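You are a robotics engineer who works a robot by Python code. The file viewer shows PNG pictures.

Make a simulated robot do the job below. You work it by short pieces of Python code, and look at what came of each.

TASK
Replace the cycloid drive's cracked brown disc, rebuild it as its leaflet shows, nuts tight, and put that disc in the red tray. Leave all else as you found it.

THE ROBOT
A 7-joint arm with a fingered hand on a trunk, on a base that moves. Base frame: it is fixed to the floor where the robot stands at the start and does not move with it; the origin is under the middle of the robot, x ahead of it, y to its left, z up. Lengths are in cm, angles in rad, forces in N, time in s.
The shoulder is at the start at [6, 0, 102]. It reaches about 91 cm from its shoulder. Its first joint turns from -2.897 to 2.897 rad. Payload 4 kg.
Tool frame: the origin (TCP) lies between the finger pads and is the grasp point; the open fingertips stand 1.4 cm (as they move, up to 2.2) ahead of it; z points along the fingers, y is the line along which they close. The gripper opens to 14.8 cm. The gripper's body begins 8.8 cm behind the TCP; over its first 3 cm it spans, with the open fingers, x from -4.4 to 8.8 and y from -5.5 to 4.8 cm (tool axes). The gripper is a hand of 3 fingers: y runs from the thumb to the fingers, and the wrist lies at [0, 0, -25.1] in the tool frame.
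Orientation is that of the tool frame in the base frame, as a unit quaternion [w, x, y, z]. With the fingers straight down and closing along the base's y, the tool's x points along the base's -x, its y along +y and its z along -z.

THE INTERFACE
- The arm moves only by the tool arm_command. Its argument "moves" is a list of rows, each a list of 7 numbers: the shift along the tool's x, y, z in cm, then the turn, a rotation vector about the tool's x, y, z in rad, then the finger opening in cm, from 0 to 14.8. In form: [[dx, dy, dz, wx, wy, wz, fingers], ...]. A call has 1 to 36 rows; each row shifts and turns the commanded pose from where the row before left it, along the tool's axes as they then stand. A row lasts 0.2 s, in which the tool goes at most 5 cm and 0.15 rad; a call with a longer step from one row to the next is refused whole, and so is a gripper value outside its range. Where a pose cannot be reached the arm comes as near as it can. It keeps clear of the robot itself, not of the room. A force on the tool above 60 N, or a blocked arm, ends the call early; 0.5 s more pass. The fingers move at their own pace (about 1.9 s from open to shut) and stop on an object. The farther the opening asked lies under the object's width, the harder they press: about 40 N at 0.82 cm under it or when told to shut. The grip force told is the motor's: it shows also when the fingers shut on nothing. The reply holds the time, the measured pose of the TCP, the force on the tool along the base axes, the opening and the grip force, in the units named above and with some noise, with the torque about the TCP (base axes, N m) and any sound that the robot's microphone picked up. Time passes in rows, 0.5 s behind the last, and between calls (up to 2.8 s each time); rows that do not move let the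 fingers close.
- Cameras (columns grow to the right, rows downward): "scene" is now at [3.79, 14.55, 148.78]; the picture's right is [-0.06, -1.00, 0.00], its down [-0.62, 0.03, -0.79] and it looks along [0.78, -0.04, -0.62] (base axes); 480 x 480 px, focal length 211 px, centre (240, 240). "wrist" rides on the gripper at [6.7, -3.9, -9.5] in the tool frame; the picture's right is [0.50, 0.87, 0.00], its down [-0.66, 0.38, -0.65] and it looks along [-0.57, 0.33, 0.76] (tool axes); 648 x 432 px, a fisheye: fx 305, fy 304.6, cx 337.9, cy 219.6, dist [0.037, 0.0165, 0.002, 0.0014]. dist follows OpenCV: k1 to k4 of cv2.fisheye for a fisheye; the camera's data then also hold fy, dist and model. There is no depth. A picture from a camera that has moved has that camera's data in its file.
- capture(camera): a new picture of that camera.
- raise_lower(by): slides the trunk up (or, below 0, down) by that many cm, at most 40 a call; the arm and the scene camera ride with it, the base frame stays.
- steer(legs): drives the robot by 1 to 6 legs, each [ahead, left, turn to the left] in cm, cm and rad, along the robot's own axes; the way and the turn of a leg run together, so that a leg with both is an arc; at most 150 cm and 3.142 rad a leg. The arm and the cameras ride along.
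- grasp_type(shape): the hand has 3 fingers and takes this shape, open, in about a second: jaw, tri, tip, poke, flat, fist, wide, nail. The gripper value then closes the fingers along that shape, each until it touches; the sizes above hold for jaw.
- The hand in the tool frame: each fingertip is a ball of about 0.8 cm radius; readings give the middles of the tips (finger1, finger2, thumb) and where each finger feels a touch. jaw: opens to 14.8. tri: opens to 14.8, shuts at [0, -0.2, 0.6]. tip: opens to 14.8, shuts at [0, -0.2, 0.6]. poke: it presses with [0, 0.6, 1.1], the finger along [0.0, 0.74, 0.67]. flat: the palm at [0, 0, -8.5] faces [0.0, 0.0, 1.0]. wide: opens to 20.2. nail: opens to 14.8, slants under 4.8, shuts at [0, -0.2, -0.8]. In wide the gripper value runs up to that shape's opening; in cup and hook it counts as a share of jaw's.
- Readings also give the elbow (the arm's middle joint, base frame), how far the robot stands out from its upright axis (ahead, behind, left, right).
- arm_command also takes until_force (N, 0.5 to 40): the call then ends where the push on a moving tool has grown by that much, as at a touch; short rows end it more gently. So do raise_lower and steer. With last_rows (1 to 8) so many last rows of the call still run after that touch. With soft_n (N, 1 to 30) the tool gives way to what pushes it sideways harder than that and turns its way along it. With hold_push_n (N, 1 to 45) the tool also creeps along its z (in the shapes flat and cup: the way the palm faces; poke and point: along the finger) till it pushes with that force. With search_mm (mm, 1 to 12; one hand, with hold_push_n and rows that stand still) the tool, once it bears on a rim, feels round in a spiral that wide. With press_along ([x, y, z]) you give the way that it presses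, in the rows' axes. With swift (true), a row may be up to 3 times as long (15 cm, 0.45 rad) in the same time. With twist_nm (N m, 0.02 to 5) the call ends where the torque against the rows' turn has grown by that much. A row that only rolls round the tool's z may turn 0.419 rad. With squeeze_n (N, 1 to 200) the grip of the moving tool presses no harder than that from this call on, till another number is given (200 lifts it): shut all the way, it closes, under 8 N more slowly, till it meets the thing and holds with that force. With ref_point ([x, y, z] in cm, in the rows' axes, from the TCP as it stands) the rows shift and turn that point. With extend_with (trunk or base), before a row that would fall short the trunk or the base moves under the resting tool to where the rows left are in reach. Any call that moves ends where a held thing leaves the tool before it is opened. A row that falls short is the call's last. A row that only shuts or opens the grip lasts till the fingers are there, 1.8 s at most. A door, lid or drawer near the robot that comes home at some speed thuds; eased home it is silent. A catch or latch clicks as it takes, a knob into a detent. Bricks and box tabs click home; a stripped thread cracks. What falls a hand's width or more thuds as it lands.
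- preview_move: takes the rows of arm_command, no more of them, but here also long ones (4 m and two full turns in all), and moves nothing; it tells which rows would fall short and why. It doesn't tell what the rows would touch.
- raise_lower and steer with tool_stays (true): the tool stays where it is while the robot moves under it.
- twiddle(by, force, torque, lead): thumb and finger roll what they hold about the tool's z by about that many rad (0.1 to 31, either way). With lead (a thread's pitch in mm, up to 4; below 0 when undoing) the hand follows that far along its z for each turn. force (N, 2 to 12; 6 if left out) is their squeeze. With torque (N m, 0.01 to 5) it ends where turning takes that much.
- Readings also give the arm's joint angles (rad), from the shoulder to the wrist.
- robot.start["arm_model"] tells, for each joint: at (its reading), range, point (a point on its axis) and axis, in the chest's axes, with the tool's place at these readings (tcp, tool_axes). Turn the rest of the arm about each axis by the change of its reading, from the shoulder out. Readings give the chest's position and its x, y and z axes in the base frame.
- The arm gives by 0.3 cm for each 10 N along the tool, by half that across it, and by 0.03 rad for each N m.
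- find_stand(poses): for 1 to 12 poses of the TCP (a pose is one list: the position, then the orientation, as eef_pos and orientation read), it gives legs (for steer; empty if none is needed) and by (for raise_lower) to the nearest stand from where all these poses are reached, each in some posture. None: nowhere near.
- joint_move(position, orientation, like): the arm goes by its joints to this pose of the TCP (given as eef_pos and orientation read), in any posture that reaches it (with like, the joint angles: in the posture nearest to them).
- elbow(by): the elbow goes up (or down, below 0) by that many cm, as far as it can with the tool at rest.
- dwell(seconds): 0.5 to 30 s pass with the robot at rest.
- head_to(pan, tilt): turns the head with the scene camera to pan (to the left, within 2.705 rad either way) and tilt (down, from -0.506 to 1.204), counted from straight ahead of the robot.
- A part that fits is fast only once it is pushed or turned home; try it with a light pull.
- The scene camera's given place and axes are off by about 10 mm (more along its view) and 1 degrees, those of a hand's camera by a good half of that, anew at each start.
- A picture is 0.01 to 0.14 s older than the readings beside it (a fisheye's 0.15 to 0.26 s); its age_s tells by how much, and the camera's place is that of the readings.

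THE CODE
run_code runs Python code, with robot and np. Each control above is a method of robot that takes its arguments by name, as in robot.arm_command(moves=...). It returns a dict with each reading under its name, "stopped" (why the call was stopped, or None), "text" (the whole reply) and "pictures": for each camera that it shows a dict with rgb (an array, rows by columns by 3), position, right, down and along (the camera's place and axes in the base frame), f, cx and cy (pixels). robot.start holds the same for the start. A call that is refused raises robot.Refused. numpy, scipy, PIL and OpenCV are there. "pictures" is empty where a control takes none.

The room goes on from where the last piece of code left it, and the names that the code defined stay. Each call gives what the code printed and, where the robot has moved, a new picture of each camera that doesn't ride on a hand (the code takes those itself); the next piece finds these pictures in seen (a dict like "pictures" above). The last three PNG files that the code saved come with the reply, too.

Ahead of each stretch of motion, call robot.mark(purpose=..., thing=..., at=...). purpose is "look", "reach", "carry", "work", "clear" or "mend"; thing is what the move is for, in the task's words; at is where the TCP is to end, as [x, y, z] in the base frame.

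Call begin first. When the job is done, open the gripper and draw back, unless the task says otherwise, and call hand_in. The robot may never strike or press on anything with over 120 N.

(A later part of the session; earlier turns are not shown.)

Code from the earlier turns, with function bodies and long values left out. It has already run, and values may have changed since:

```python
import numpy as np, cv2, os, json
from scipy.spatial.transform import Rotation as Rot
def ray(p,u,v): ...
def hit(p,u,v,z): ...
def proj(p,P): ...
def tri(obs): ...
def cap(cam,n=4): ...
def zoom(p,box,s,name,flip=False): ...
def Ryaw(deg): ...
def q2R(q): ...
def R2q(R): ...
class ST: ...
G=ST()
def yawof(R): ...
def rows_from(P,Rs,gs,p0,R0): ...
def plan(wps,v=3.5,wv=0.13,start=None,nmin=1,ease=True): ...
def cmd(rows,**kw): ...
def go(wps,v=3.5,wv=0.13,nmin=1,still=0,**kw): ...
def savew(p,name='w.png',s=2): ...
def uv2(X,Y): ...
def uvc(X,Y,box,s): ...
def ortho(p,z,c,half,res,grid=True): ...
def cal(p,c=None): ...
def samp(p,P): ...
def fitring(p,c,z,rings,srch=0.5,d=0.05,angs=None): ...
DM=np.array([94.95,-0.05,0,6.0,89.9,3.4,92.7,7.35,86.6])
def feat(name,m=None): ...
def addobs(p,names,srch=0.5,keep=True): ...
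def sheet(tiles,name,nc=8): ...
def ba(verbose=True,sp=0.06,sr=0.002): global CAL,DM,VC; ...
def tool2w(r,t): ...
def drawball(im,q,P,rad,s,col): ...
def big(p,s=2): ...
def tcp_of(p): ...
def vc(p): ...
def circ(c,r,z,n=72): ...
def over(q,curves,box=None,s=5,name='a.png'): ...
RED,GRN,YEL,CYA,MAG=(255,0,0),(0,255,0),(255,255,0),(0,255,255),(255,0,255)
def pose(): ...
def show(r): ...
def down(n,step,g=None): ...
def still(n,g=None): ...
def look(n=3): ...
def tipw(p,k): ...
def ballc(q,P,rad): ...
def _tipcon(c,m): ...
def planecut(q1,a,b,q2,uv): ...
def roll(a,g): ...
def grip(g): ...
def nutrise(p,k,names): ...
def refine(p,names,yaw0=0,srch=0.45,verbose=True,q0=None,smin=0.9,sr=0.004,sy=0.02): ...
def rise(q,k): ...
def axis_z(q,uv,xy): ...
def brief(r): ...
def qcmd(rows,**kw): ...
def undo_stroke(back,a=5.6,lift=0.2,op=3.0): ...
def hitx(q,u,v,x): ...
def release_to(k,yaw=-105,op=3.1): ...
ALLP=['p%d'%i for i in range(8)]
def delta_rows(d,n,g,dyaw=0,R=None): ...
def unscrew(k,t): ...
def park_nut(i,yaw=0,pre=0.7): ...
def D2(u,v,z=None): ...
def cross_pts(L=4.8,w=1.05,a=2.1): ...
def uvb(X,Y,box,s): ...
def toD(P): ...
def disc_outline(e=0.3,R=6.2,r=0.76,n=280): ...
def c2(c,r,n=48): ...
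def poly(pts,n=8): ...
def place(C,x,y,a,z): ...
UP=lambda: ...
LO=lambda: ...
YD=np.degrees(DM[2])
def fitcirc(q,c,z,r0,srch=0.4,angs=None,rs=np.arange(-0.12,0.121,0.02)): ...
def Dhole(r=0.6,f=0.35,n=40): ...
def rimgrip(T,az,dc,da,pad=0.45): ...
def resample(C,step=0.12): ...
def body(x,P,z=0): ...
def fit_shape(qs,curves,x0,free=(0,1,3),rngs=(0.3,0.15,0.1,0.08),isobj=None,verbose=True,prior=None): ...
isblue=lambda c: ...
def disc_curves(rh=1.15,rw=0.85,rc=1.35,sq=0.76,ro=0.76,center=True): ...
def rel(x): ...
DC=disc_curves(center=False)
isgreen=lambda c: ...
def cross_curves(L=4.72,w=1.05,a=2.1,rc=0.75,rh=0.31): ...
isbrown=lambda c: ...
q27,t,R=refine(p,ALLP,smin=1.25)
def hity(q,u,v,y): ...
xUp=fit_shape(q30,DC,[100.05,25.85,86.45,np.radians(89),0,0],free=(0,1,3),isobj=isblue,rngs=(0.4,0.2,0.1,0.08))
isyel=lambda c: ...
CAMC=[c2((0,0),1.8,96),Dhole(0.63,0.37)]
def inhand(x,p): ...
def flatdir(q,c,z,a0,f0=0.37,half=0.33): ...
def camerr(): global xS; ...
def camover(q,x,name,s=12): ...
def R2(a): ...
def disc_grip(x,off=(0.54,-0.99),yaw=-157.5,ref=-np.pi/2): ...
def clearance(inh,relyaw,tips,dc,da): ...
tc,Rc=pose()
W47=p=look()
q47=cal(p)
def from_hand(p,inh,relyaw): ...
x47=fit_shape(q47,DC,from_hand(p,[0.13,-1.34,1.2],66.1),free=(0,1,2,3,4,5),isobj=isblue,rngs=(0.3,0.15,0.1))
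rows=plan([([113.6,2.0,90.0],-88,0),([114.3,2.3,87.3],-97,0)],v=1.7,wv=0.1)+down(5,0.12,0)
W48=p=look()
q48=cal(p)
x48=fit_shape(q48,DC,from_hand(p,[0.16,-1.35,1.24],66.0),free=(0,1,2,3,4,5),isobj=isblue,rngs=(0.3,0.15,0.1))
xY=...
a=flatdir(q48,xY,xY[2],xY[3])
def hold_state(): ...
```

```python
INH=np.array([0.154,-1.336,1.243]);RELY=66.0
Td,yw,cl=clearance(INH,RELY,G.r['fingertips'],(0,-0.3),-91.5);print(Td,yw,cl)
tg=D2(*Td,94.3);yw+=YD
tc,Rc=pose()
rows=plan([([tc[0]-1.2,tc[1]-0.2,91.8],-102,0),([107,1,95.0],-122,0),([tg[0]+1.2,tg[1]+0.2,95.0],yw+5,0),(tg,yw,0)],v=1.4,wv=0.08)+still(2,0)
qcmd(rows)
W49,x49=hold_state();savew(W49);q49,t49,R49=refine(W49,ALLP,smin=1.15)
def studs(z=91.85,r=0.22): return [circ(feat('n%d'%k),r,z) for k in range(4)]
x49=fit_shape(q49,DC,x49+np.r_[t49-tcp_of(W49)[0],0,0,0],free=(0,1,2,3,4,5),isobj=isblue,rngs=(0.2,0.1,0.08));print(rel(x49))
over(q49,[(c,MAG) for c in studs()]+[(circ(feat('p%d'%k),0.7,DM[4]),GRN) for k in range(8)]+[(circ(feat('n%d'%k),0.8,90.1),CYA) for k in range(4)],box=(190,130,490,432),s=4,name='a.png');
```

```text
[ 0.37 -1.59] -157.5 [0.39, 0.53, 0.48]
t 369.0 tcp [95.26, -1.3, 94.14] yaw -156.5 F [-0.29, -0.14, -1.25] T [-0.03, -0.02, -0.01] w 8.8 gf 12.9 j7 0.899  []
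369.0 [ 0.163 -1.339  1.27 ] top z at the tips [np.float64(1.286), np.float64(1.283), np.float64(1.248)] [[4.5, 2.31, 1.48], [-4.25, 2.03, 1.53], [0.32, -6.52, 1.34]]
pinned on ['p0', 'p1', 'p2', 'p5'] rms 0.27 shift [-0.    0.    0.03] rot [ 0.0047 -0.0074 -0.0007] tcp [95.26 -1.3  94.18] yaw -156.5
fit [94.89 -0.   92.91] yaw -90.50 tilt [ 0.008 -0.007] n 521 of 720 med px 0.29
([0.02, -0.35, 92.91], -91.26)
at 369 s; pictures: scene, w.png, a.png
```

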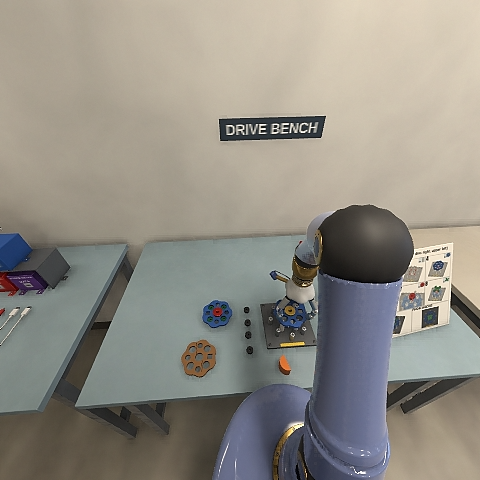

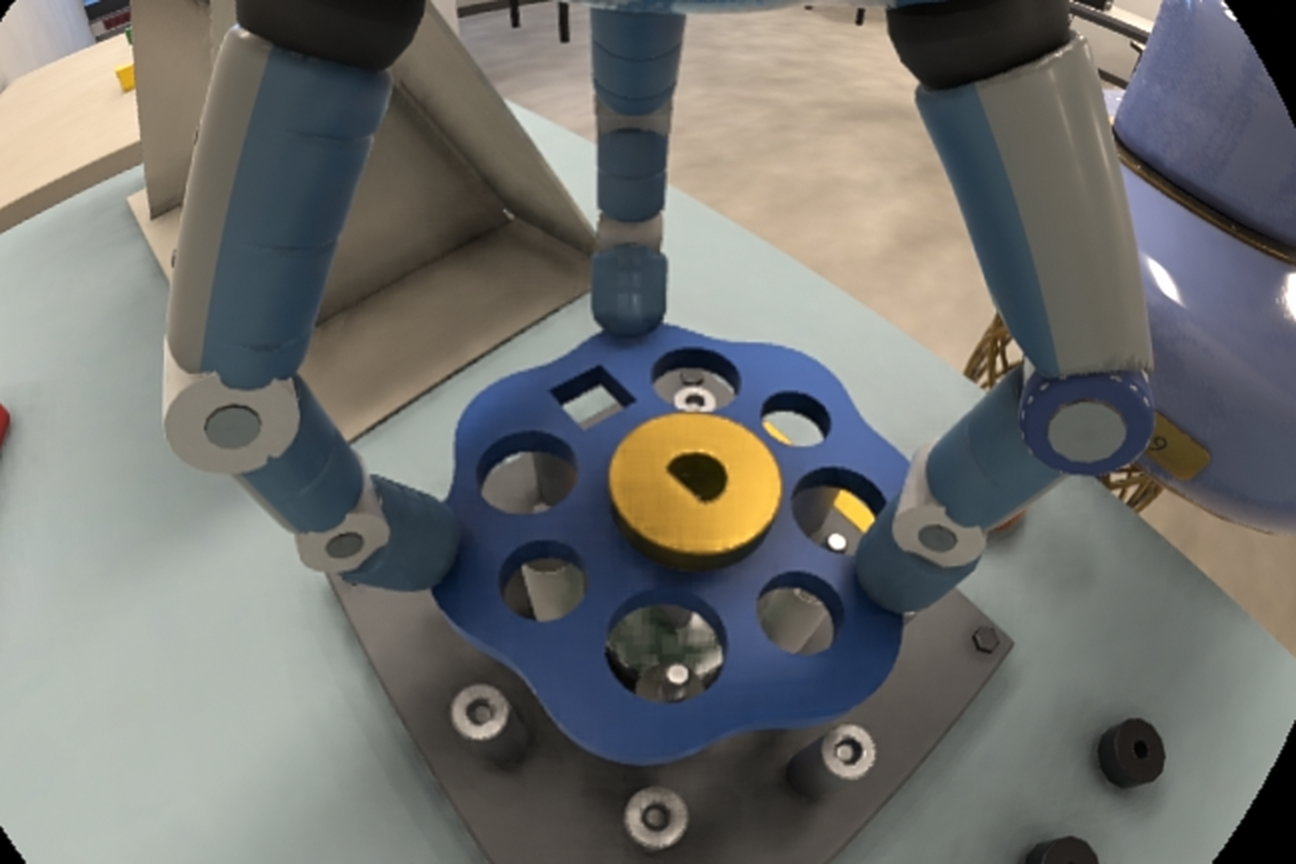

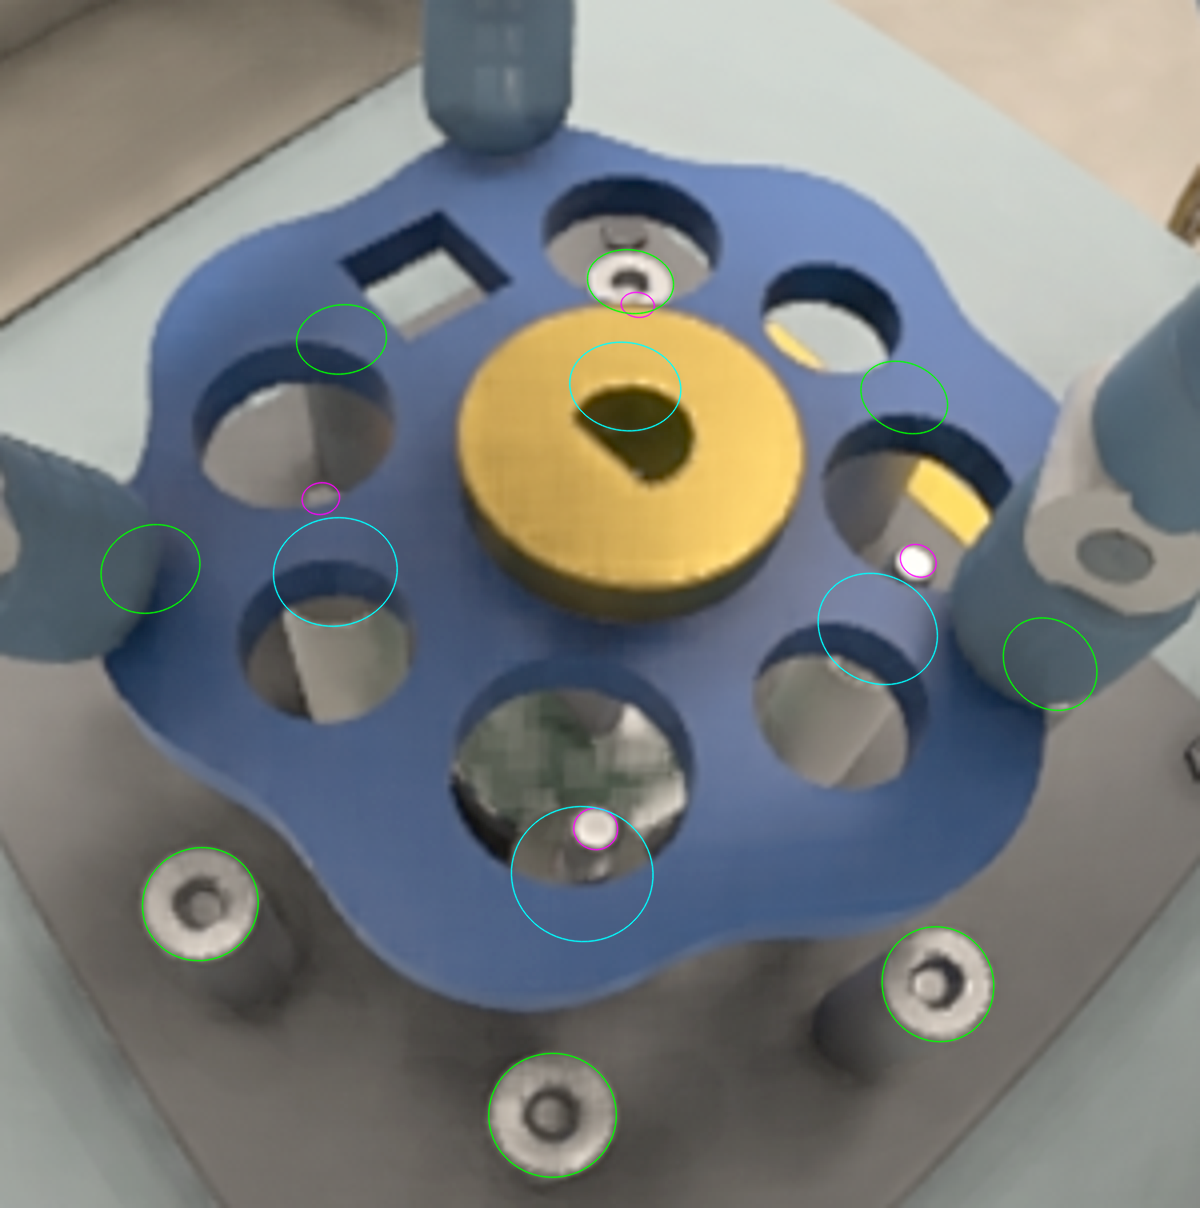

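```python
def unit_state(inh,rely,nomz,isc,names=ALLP,side=-1,name='w.png'):
    p=look(5);q,t,R=refine(p,names,smin=1.15)
    x0=np.r_[t+R.apply(inh),np.radians(yawof(R)+rely),0,0]
    if nomz is not None: x0[2]=nomz
    x=fit_shape(q,DC,x0,free=(0,1,2,3,4,5),isobj=isblue,rngs=(0.25,0.15,0.1,0.08),verbose=False)
    c0=np.r_[x[:2]-0.3*np.array([np.cos(x[3]),np.sin(x[3])]),x[2]+0.88,x[3]-side*np.radians(90),x[4],x[5]]
    c=fit_shape(q,CAMC[:1],c0,free=(0,1),isobj=isc,rngs=(0.2,0.1,0.08),verbose=False)
    print('disc',rel(x),'tilt',np.round(x[4:],3),'in hand',np.round(R.inv().apply(x[:3]-t),2),'cam',toD(c[:3]));savew(p,name)
    return p,q,t,x,c
p,q,t,x,c=unit_state(INH,RELY,None,isyel)
d=-(c[:2]-DM[:2])*0.7-(x[:2]-D2(0,-0.3,0)[:2])*0.3;print(d)
qcmd(delta_rows([d[0],d[1],-1.0],2,0)+delta_rows([0,0,-(x[2]-0.7-90.35)+1.0],3,0)+still(2,0))
W50,q50,t,x,c=unit_state(INH,RELY,None,isyel)
```

```text
pinned on ['p0', 'p1', 'p2', 'p5'] rms 0.27 shift [-0.    0.    0.03] rot [ 0.0049 -0.0074 -0.0007] tcp [95.26 -1.3  94.18] yaw -156.5
disc ([0.02, -0.35, 92.91], -91.26) tilt [ 0.008 -0.008] in hand [ 0.16 -1.34  1.27] cam [ 2.000e-02 -8.000e-02  9.379e+01]
[-0.02244344  0.0698043 ]
t 370.5 tcp [95.16, -1.23, 92.44] yaw -156.5 F [-0.13, 0.11, -1.26] T [-0.04, 0.03, 0.01] w 8.8 gf 12.0 j7 0.89  []
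pinned on ['p0', 'p1', 'p2'] rms 0.16 shift [ 0.03  0.06 -0.14] rot [-0.0003  0.0004 -0.0025] tcp [95.18 -1.17 92.3 ] yaw -156.7
disc ([-0.06, -0.22, 91.04], -91.42) tilt [0.002 0.002] in hand [ 0.17 -1.34  1.26] cam [-5.000e-02  6.000e-02  9.192e+01]
at 371 s; pictures: scene, w.png
```

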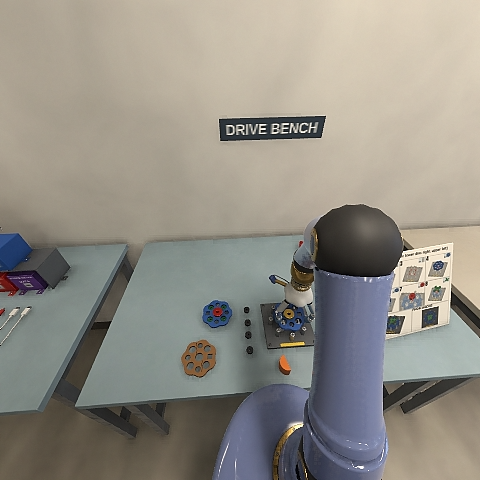

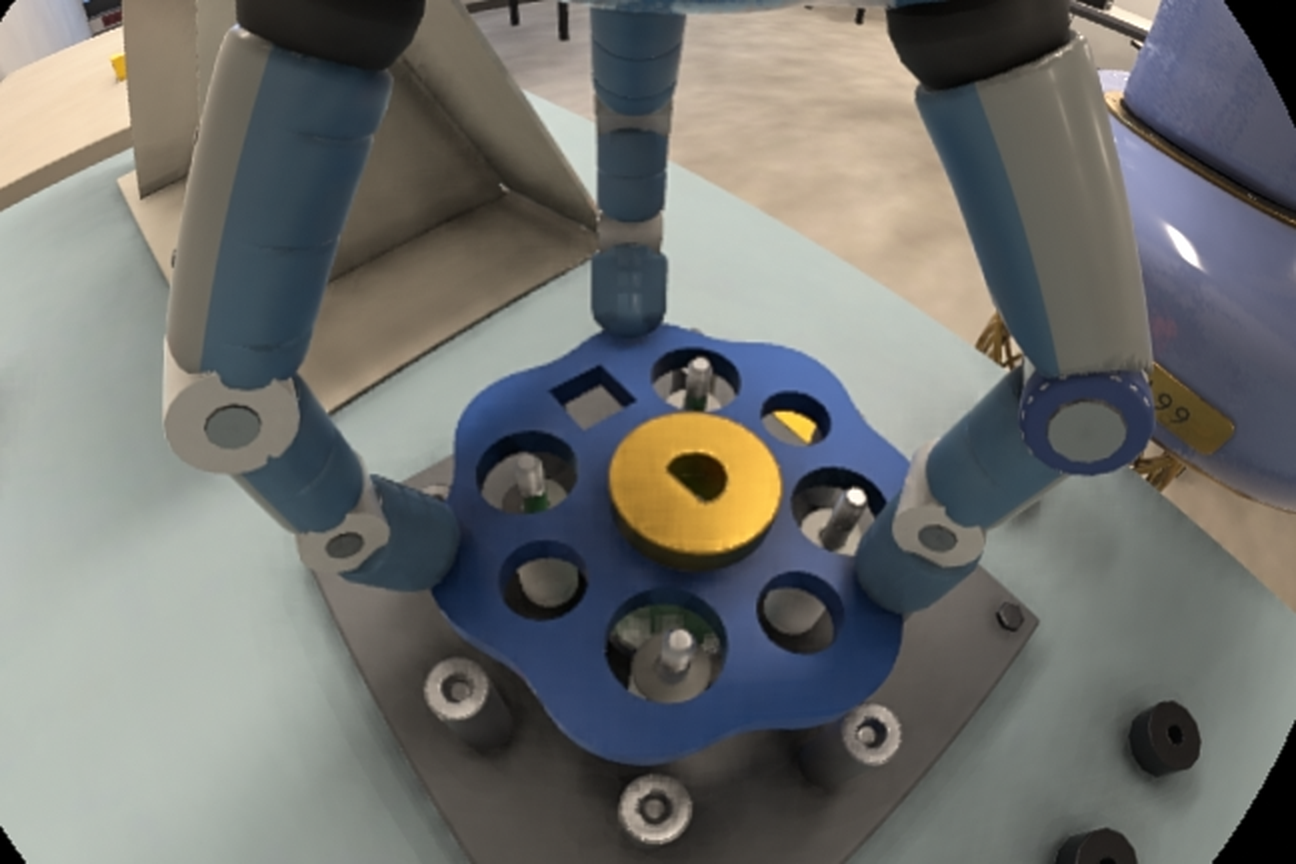

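```python
over(q50,[(c_,MAG) for c_ in studs()]+[(circ(feat('p%d'%k),0.7,DM[4]),GRN) for k in (0,1,2)]+[(circ(feat('n%d'%k),0.8,90.1),CYA) for k in range(4)]+[(body(x,C,-0.7),RED) for C in DC[1:5]],box=(225,160,455,365),s=6,name='a.png');
over(q27,[(c_,MAG) for c_ in studs()]+[(circ(feat('n%d'%k),0.8,90.1),CYA) for k in range(4)]+[(place(Dhole(0.58,0.32),DM[0],DM[1],DM[2],89.9),GRN)],s=5,name='b.png');
```

```text
at 371 s; pictures: a.png, b.png
```

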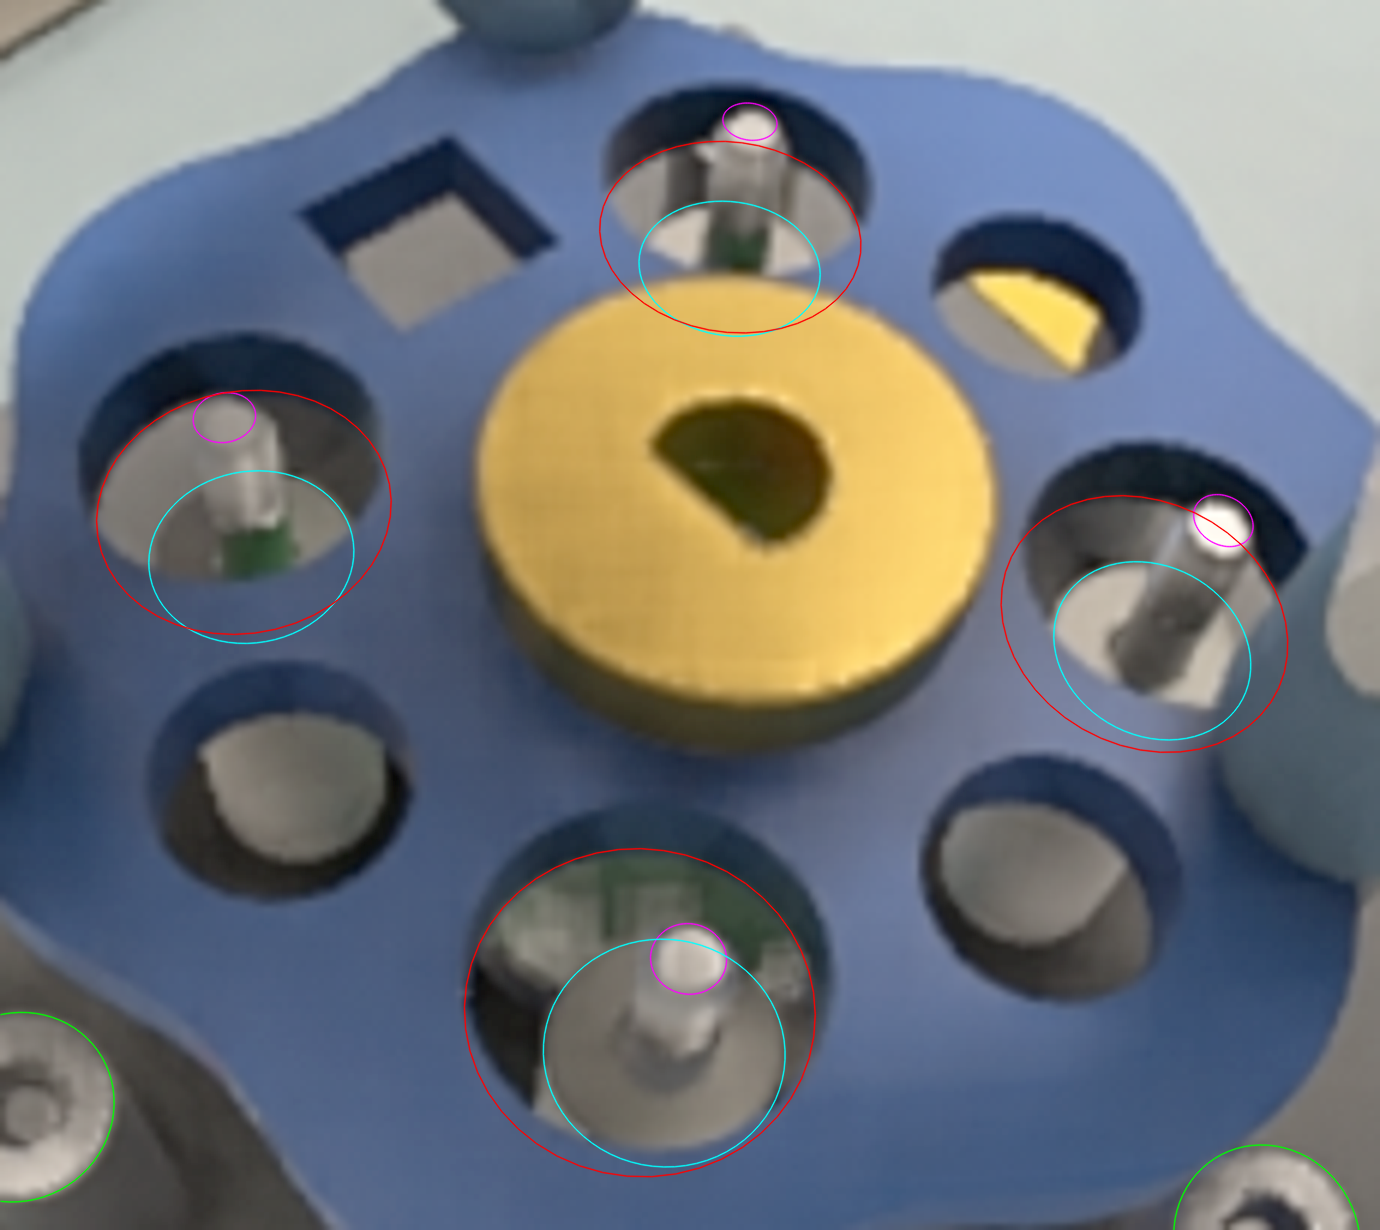

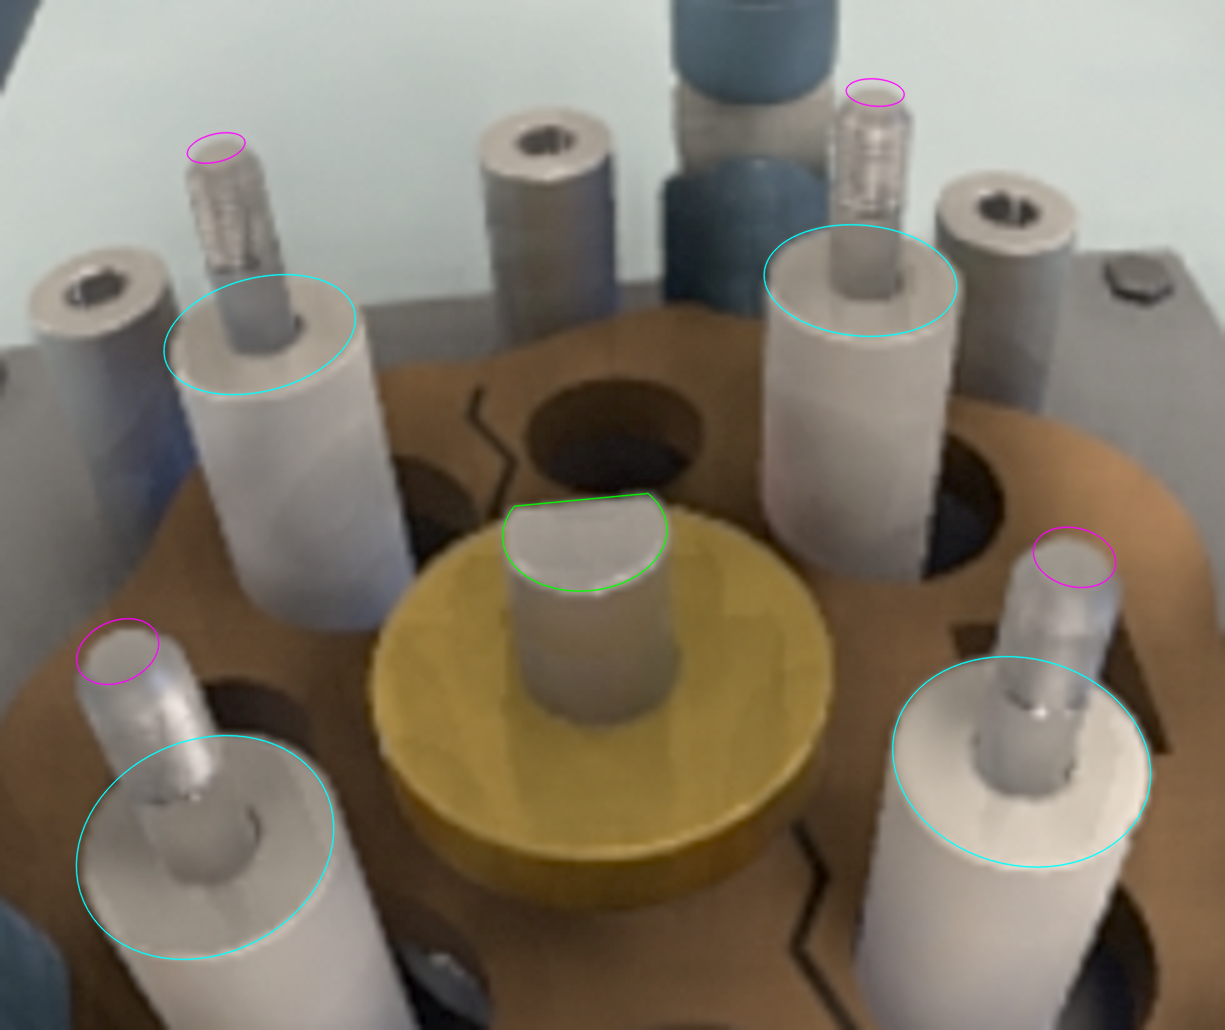

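```python
qcmd(delta_rows([0.05,-0.07,-0.15],2,0)+delta_rows([0,0,-0.66],6,0)+still(2,0),until_force=2.5)
W51,q51,t,x,c=unit_state(INH,RELY,None,isyel)
for dz in (0.88,1.2,1.5):
    c_=fit_shape(q51,CAMC[:1],np.r_[DM[:2],x[2]+dz,0,0,0],free=(0,1,2),isobj=isyel,rngs=(0.25,0.15,0.1,0.08))
```

```text
t 372.7 tcp [95.36, -1.18, 91.64] yaw -156.5 F [-0.39, -0.67, -1.64] T [-0.02, 0.02, 0.0] w 8.8 gf 11.7 j7 0.883  []
pinned on ['p0', 'p1', 'p2'] rms 0.07 shift [-0.06 -0.01 -0.03] rot [-0.0008 -0.0005 -0.0014] tcp [95.3  -1.18 91.61] yaw -156.6
disc ([0.06, -0.23, 90.35], -91.37) tilt [0.002 0.001] in hand [ 0.18 -1.34  1.26] cam [5.000e-02 4.000e-02 9.123e+01]
fit [94.82  0.3  91.02] yaw 0.00 tilt [0. 0.] n 94 of 94 med px 0.16
fit [94.82  0.3  91.02] yaw 0.00 tilt [0. 0.] n 94 of 94 med px 0.16
fit [94.82  0.3  91.02] yaw 0.00 tilt [0. 0.] n 94 of 94 med px 0.17
at 373 s; pictures: scene, w.png
```

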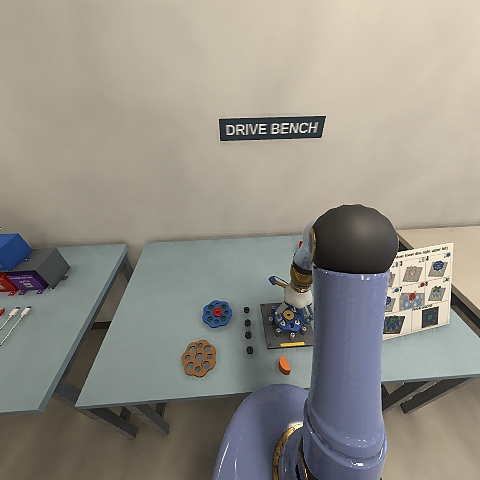

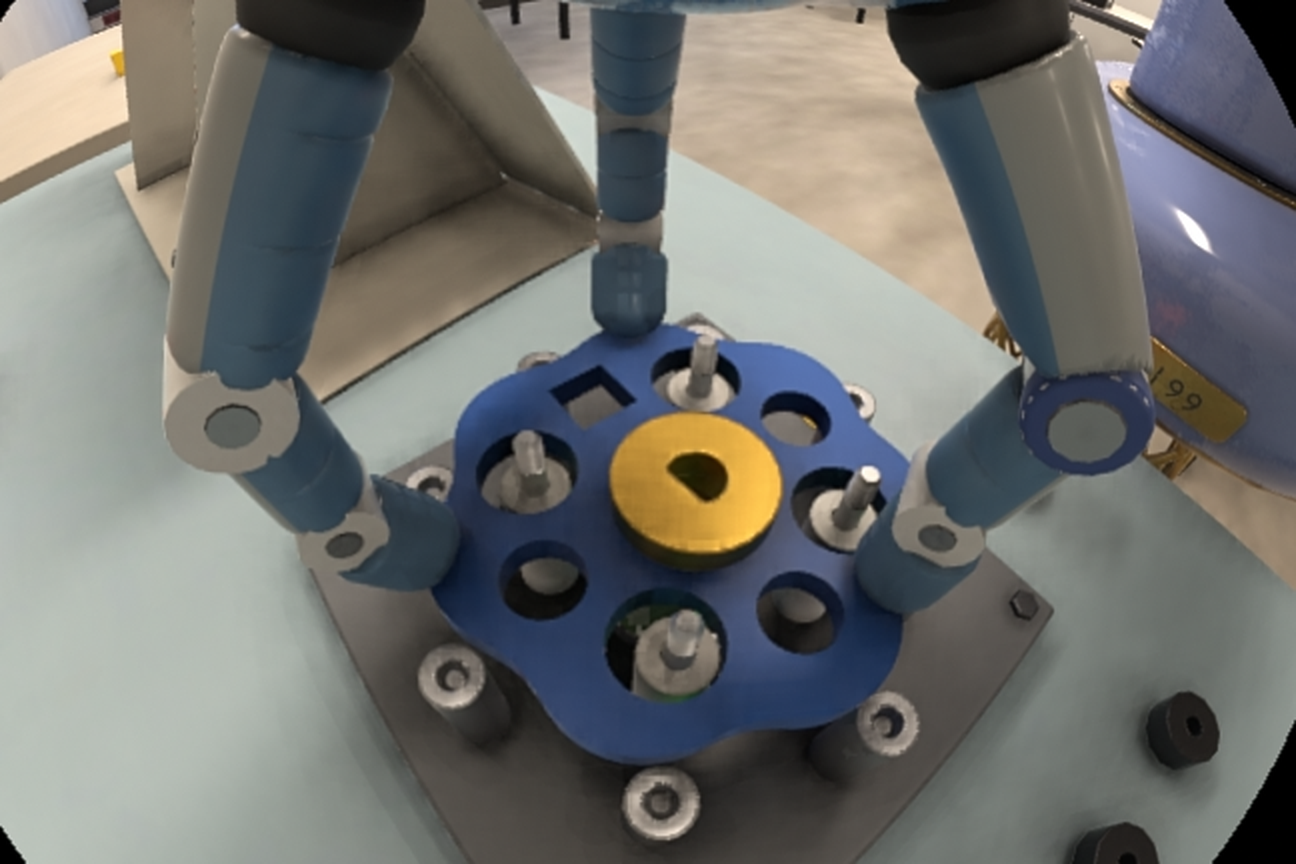

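```python
qcmd(delta_rows([-0.05,-0.06,-0.15],2,0)+delta_rows([0,0,-0.5],5,0)+delta_rows([0,0,-1.7],8,0)+delta_rows([0,0,-0.7],7,0)+still(2,0),until_force=3)
print(G.r.get('touch'))
W52,q52,t,x,c=unit_state(INH,RELY,None,isyel)
```

```text
t 377.6 tcp [95.27, -1.23, 88.88] yaw -156.5 F [-1.0, 1.5, -1.4] T [0.0, 0.01, 0.01] w 8.8 gf 11.9 j7 0.86 stopped in row 22: the force on the tool changed by as much as was asked; the commanded pose now lies on the row's line, as far along as the tool got []
[[4.56, 2.32, 1.49], [-4.29, 2.12, 1.54], [0.28, -6.56, 1.3]]
pinned on ['p0', 'p1', 'p2', 'p4', 'p6', 'p7'] rms 0.13 shift [ 0.01 -0.01  0.  ] rot [-0.0018 -0.0007 -0.0013] tcp [95.28 -1.24 88.88] yaw -156.6
disc ([0.06, -0.25, 87.66], -91.26) tilt [0.006 0.002] in hand [ 0.21 -1.37  1.22] cam [6.000e-02 4.000e-02 8.854e+01]
at 378 s; pictures: scene, w.png
```

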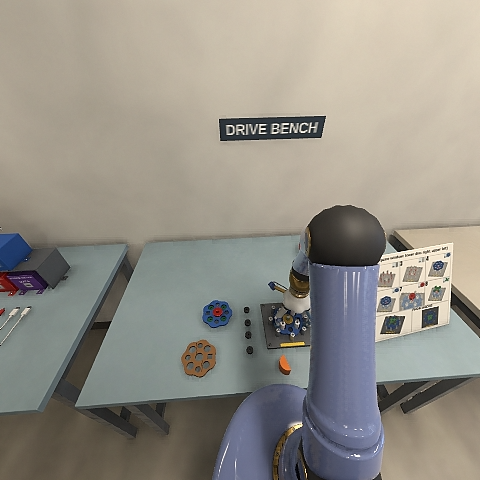

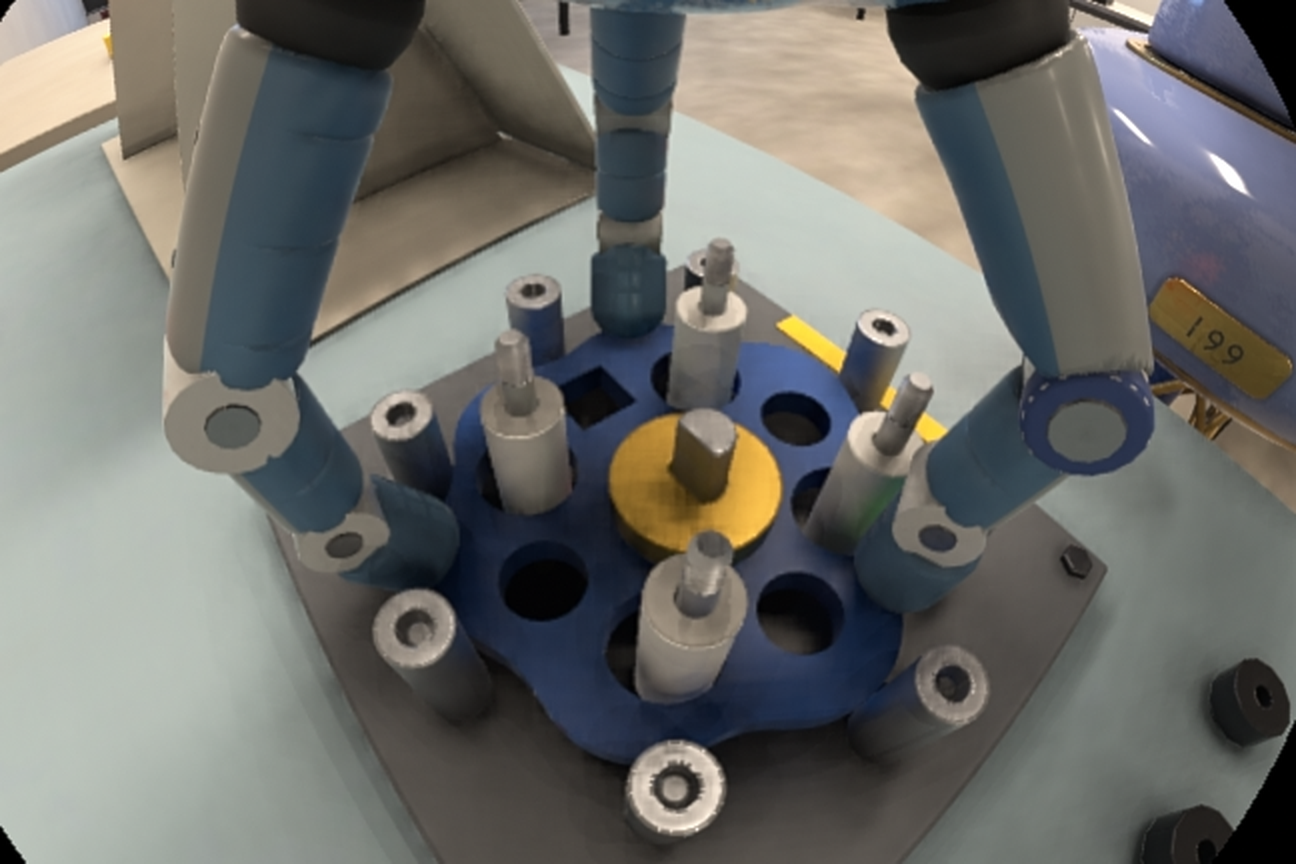

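```python
p=look(5);q,t,R=refine(p,ALLP,smin=1.15)
savew(p,'w.png')
x0=np.r_[D2(0.06,-0.25,87.62),np.radians(-90.5),0,0]
x=fit_shape(q,DC,x0,free=(0,1,2,3,4,5),isobj=isblue,rngs=(0.25,0.15,0.1,0.08));print(rel(x))
```

```text
pinned on ['p0', 'p1', 'p2', 'p4', 'p6', 'p7'] rms 0.12 shift [ 0.01 -0.01  0.  ] rot [-0.0017 -0.0007 -0.0013] tcp [95.28 -1.24 88.88] yaw -156.6
fit [94.93  0.1  87.66] yaw -90.51 tilt [0.006 0.002] n 317 of 720 med px 0.39
([0.06, -0.25, 87.66], -91.27)
at 378 s; pictures: w.png
```

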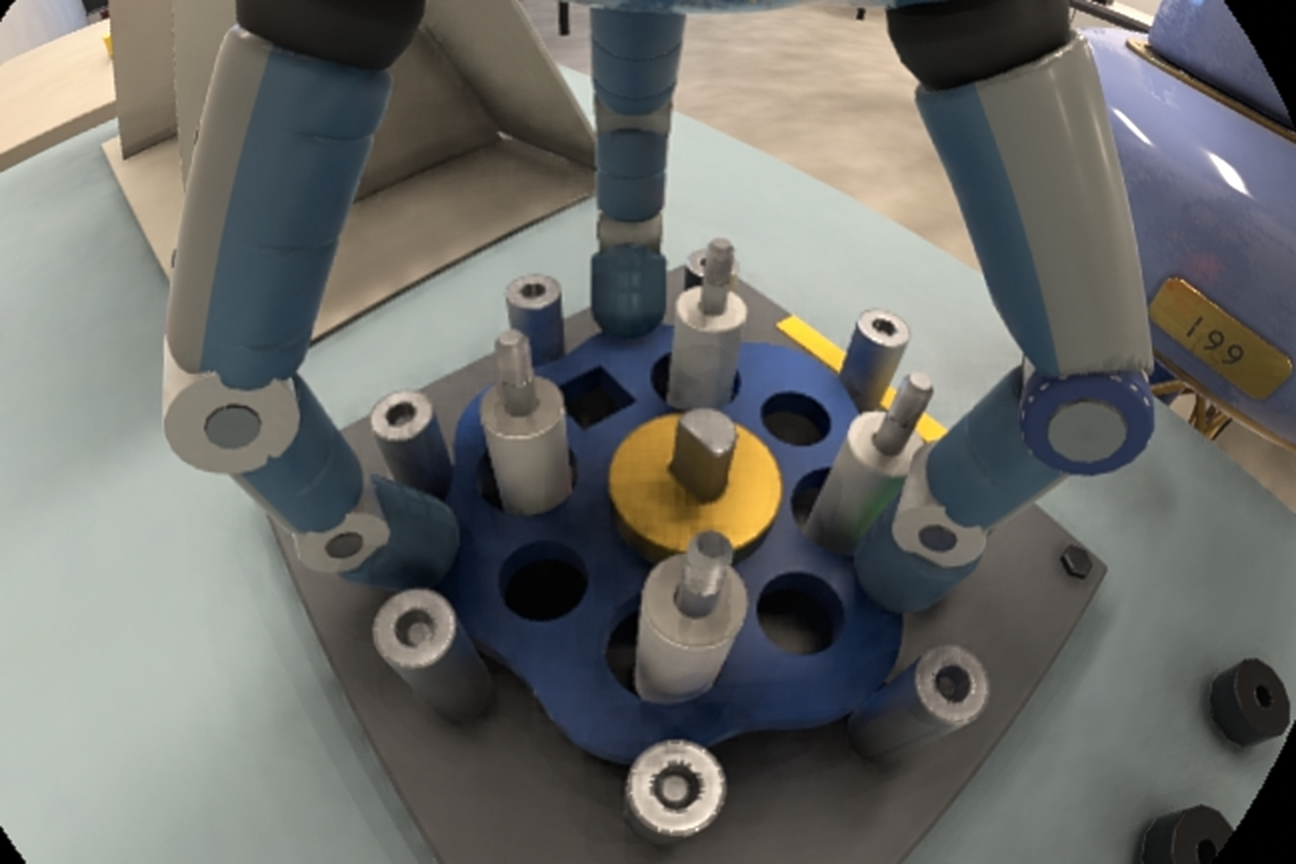

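```python
robot.mark(purpose="clear",thing="new lower disc",at=[95.3,-1.2,93.5])
rows=grip(11.6)+down(1,-0.6,11.6)+down(1,-1.0,11.6)+down(1,-1.3,11.9)+down(1,-1.2,12.3)+down(1,-0.6,12.6)+still(1,12.6)
qcmd(rows)
p=look(5);q,t,R=refine(p,ALLP,smin=1.15)
savew(p,'w.png')
x0=np.r_[D2(0.06,-0.25,87.62),np.radians(-90.5),0,0]
x=fit_shape(q,DC,x0,free=(0,1,2,3,4,5),isobj=isblue,rngs=(0.25,0.15,0.1,0.08));print(rel(x))
c0=np.r_[D2(0,0,88.46),0,0,0]
c=fit_shape(q,CAMC[:1],c0,free=(0,1,2),isobj=isyel,rngs=(0.2,0.1,0.08));print(toD(c[:3]))
c=fit_shape(q,CAMC[:1],c0,free=(0,1),isobj=isyel,rngs=(0.2,0.1,0.08));print(toD(c[:3]))
```

```text
t 380.0 tcp [95.25, -1.22, 93.67] yaw -156.5 F [-0.2, -0.6, -0.5] T [0.0, -0.02, -0.01] w 12.32 gf 0.1 j7 0.895  []
pinned on ['p0', 'p1', 'p2', 'p4', 'p5', 'p6', 'p7'] rms 0.33 shift [ 0.01  0.01 -0.14] rot [-0.     -0.0014  0.0004] tcp [95.26 -1.21 93.53] yaw -156.5
fit [9.486e+01 9.000e-02 8.763e+01] yaw -90.34 tilt [0.004 0.   ] n 318 of 720 med px 0.27
([-0.01, -0.26, 87.63], -91.1)
fit [94.81  0.28 88.24] yaw 0.00 tilt [0. 0.] n 68 of 94 med px 0.09
[-6.000e-02 -7.000e-02  8.824e+01]
fit [94.87  0.37 88.46] yaw 0.00 tilt [0. 0.] n 67 of 94 med px 0.26
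[0.000e+00 2.000e-02 8.846e+01]
at 380 s; pictures: scene, w.png
```

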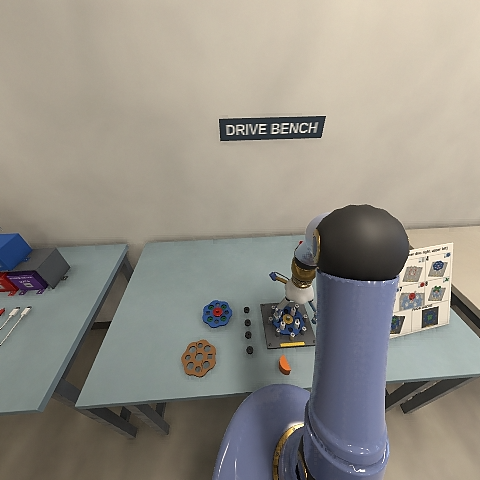

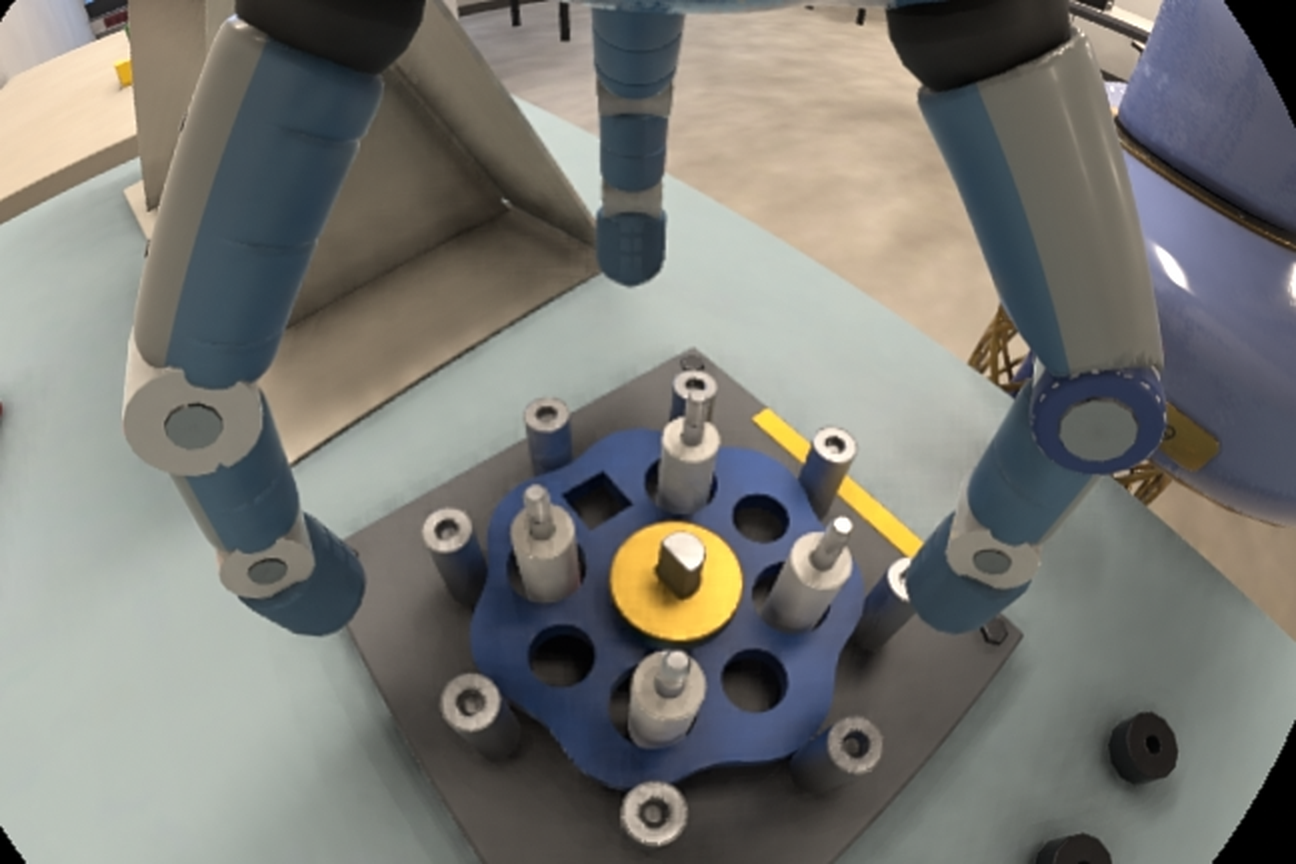

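```python
robot.mark(purpose="reach",thing="upper disc with the red cam",at=[99.7,26.7,86.65])
rows=plan([([95.6,1.0,95.0],-150,12.9),([97.8,14,95.2],-122,13.8),([99.5,25.0,92.5],-99,13.8),([99.7,26.7,90.0],-96.7,13.8)],v=3.2,wv=0.14)+still(2,13.8)
qcmd(rows)
p=look(5);q=cal(p);savew(p,'w.png')
isred=lambda c:(c[:,0]>1.9*c[:,1])&(c[:,0]>1.9*c[:,2])
x=fit_shape(q,DC,xUp,free=(0,1,3),isobj=isblue,rngs=(0.5,0.3,0.15,0.1,0.08))
x2=fit_shape(q,DC,x,free=(0,1,2,3,4,5),isobj=isblue,rngs=(0.15,0.1,0.08))
print(tcp_of(p)[0],yawof(tcp_of(p)[1]))
```

```text
t 382.9 tcp [99.75, 26.62, 89.81] yaw -97.0 F [-0.17, 0.17, -0.09] T [0.01, 0.0, 0.05] w 13.6 gf 0.1 j7 0.668  []
fit [100.05  25.75  86.45] yaw 89.30 tilt [0. 0.] n 649 of 720 med px 0.29
fit [100.05  25.74  86.43] yaw 89.36 tilt [ 0.003 -0.002] n 658 of 720 med px 0.21
[99.75125519 26.61734063 89.81424761] -97.04467283286522
at 383 s; pictures: scene, w.png
```

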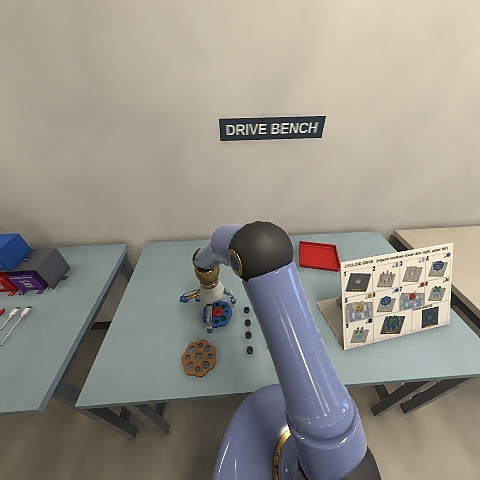

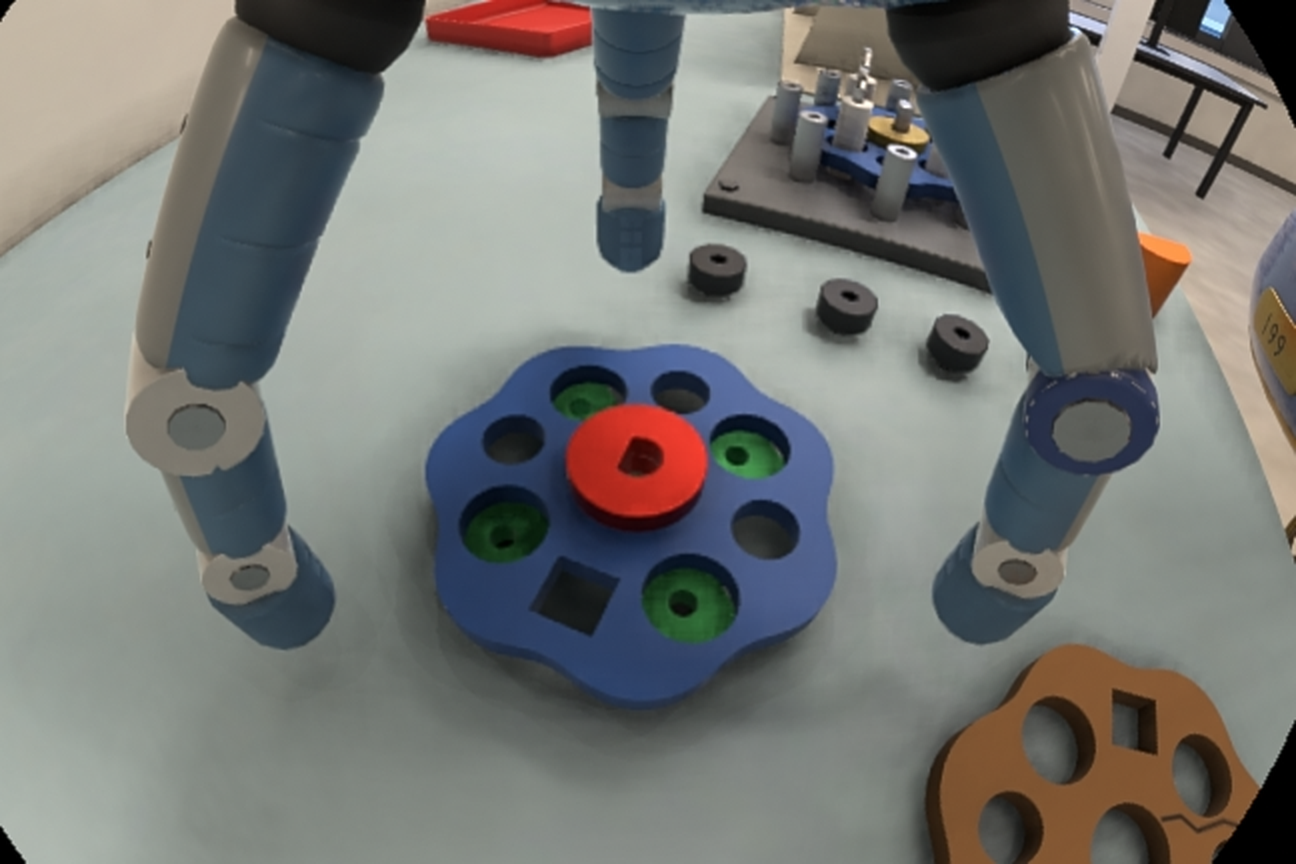

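```python
xU=x.copy()
c0=np.r_[x[:2]-0.3*np.array([np.cos(x[3]),np.sin(x[3])]),x[2]+0.88,x[3]-np.radians(90),0,0]
c=fit_shape(q,CAMC[:1],c0,free=(0,1),isobj=isred,rngs=(0.2,0.1,0.08));print(c[:3]-x[:3])
c2=fit_shape(q,CAMC[:1],c0,free=(0,1,2),isobj=isred,rngs=(0.2,0.1,0.08));print(c2[:3]-x[:3])
print('flat',flatdir(q,c,c[2],0.0))
for yaw in (-99.5,-98.5,-97.5,-96.5,-95.5):
    for off in ((-0.55,0.98),(-0.45,1.08),(-0.5,1.15)):
        o=rimgrip(np.array([0,0.3])+off,np.radians(yaw+30),(0,0.3),np.pi/2)
        print(yaw,off,np.round(o.T,2).tolist())
```

```text
fit [100.06  25.56  87.33] yaw -0.70 tilt [0. 0.] n 92 of 94 med px 0.23
[ 0.01502336 -0.19535167  0.88      ]
fit [100.07  25.53  87.29] yaw -0.70 tilt [0. 0.] n 91 of 94 med px 0.16
[ 0.02381059 -0.22531928  0.83569833]
flat (np.float64(0.09584979240746874), np.float64(0.322), 0.006)
-99.5 (-0.55, 0.98) [[6.86, 5.66, 5.38], [20.26, 6.06, -13.12], [0.4, 0.14, 0.5]]
-99.5 (-0.45, 1.08) [[6.86, 5.52, 5.44], [21.02, 4.28, -17.49], [0.53, 0.12, 0.61]]
-99.5 (-0.5, 1.15) [[6.96, 5.5, 5.36], [20.49, 4.05, -18.6], [0.51, 0.21, 0.67]]
-98.5 (-0.55, 0.98) [[6.82, 5.66, 5.4], [18.06, 6.84, -12.51], [0.53, 0.24, 0.4]]
-98.5 (-0.45, 1.08) [[6.82, 5.52, 5.46], [18.09, 4.78, -16.73], [0.66, 0.22, 0.51]]
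-98.5 (-0.5, 1.15) [[6.92, 5.48, 5.38], [17.95, 8.34, -17.97], [0.64, 0.3, 0.58]]
-97.5 (-0.55, 0.98) [[6.78, 5.64, 5.42], [18.16, 7.84, -11.92], [0.65, 0.33, 0.31]]
-97.5 (-0.45, 1.08) [[6.8, 5.5, 5.48], [13.25, 5.42, -15.98], [0.56, 0.31, 0.42]]
-97.5 (-0.5, 1.15) [[6.88, 5.48, 5.42], [14.24, 8.55, -16.59], [0.58, 0.4, 0.48]]
-96.5 (-0.55, 0.98) [[6.74, 5.64, 5.44], [14.15, 8.4, -11.35], [0.57, 0.43, 0.21]]
-96.5 (-0.45, 1.08) [[6.76, 5.5, 5.52], [11.14, 5.75, -14.56], [0.43, 0.41, 0.32]]
-96.5 (-0.5, 1.15) [[6.86, 5.46, 5.44], [11.97, 9.08, -15.99], [0.45, 0.49, 0.39]]
-95.5 (-0.55, 0.98) [[6.72, 5.62, 5.46], [8.05, 9.28, -10.79], [0.44, 0.53, 0.12]]
-95.5 (-0.45, 1.08) [[6.76, 5.48, 5.54], [3.54, 10.01, -13.84], [0.31, 0.5, 0.22]]
-95.5 (-0.5, 1.15) [[6.84, 5.44, 5.46], [5.13, 9.57, -15.4], [0.32, 0.58, 0.29]]
at 383 s; pictures: none, as the robot has not moved
```

```python
T=np.array([xU[0]-0.457,xU[1]+1.106,86.65])
robot.mark(purpose="reach",thing="upper disc with the red cam",at=T.tolist())
t,R=tcp_of(p)
rows=plan([([T[0],T[1],87.6],-97.4,13.8),(T,-97.4,13.8)],v=1.3,start=(t,R))+still(1,13.8)
qcmd(rows,until_force=6)
t,R=pose();print(t,yawof(R),T)
```

```text
t 384.6 tcp [99.56, 26.75, 86.56] yaw -97.3 F [-0.8, 0.1, 0.2] T [0.0, 0.0, -0.01] w 13.6 gf 0.2 j7 0.67  []
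[99.5619574  26.75310986 86.56104798] -97.2564209479235 [99.59044086 26.85758151 86.65      ]
at 385 s; pictures: scene
```

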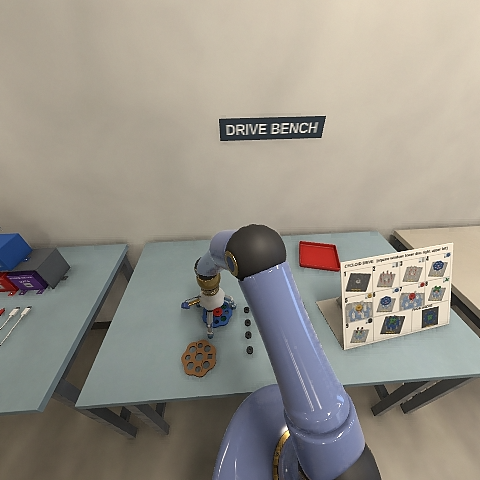

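```python
p=look(5);q=cal(p);savew(p,'w.png')
x=fit_shape(q,DC,xU,free=(0,1,2,3,4,5),isobj=isblue,rngs=(0.3,0.15,0.1,0.08));inhand(x,p);t,R=tcp_of(p);print(t,t-x[:3])
```

```text
fit [100.1   25.73  86.25] yaw 89.13 tilt [ 0.003 -0.003] n 614 of 720 med px 0.22
in hand [-0.95  0.66  0.31] rel yaw 186.4 normal [ 0.    -0.002 -1.   ]
[99.5619574  26.75310986 86.56104798] [-0.53575183  1.02632722  0.31493778]
at 385 s; pictures: w.png
```

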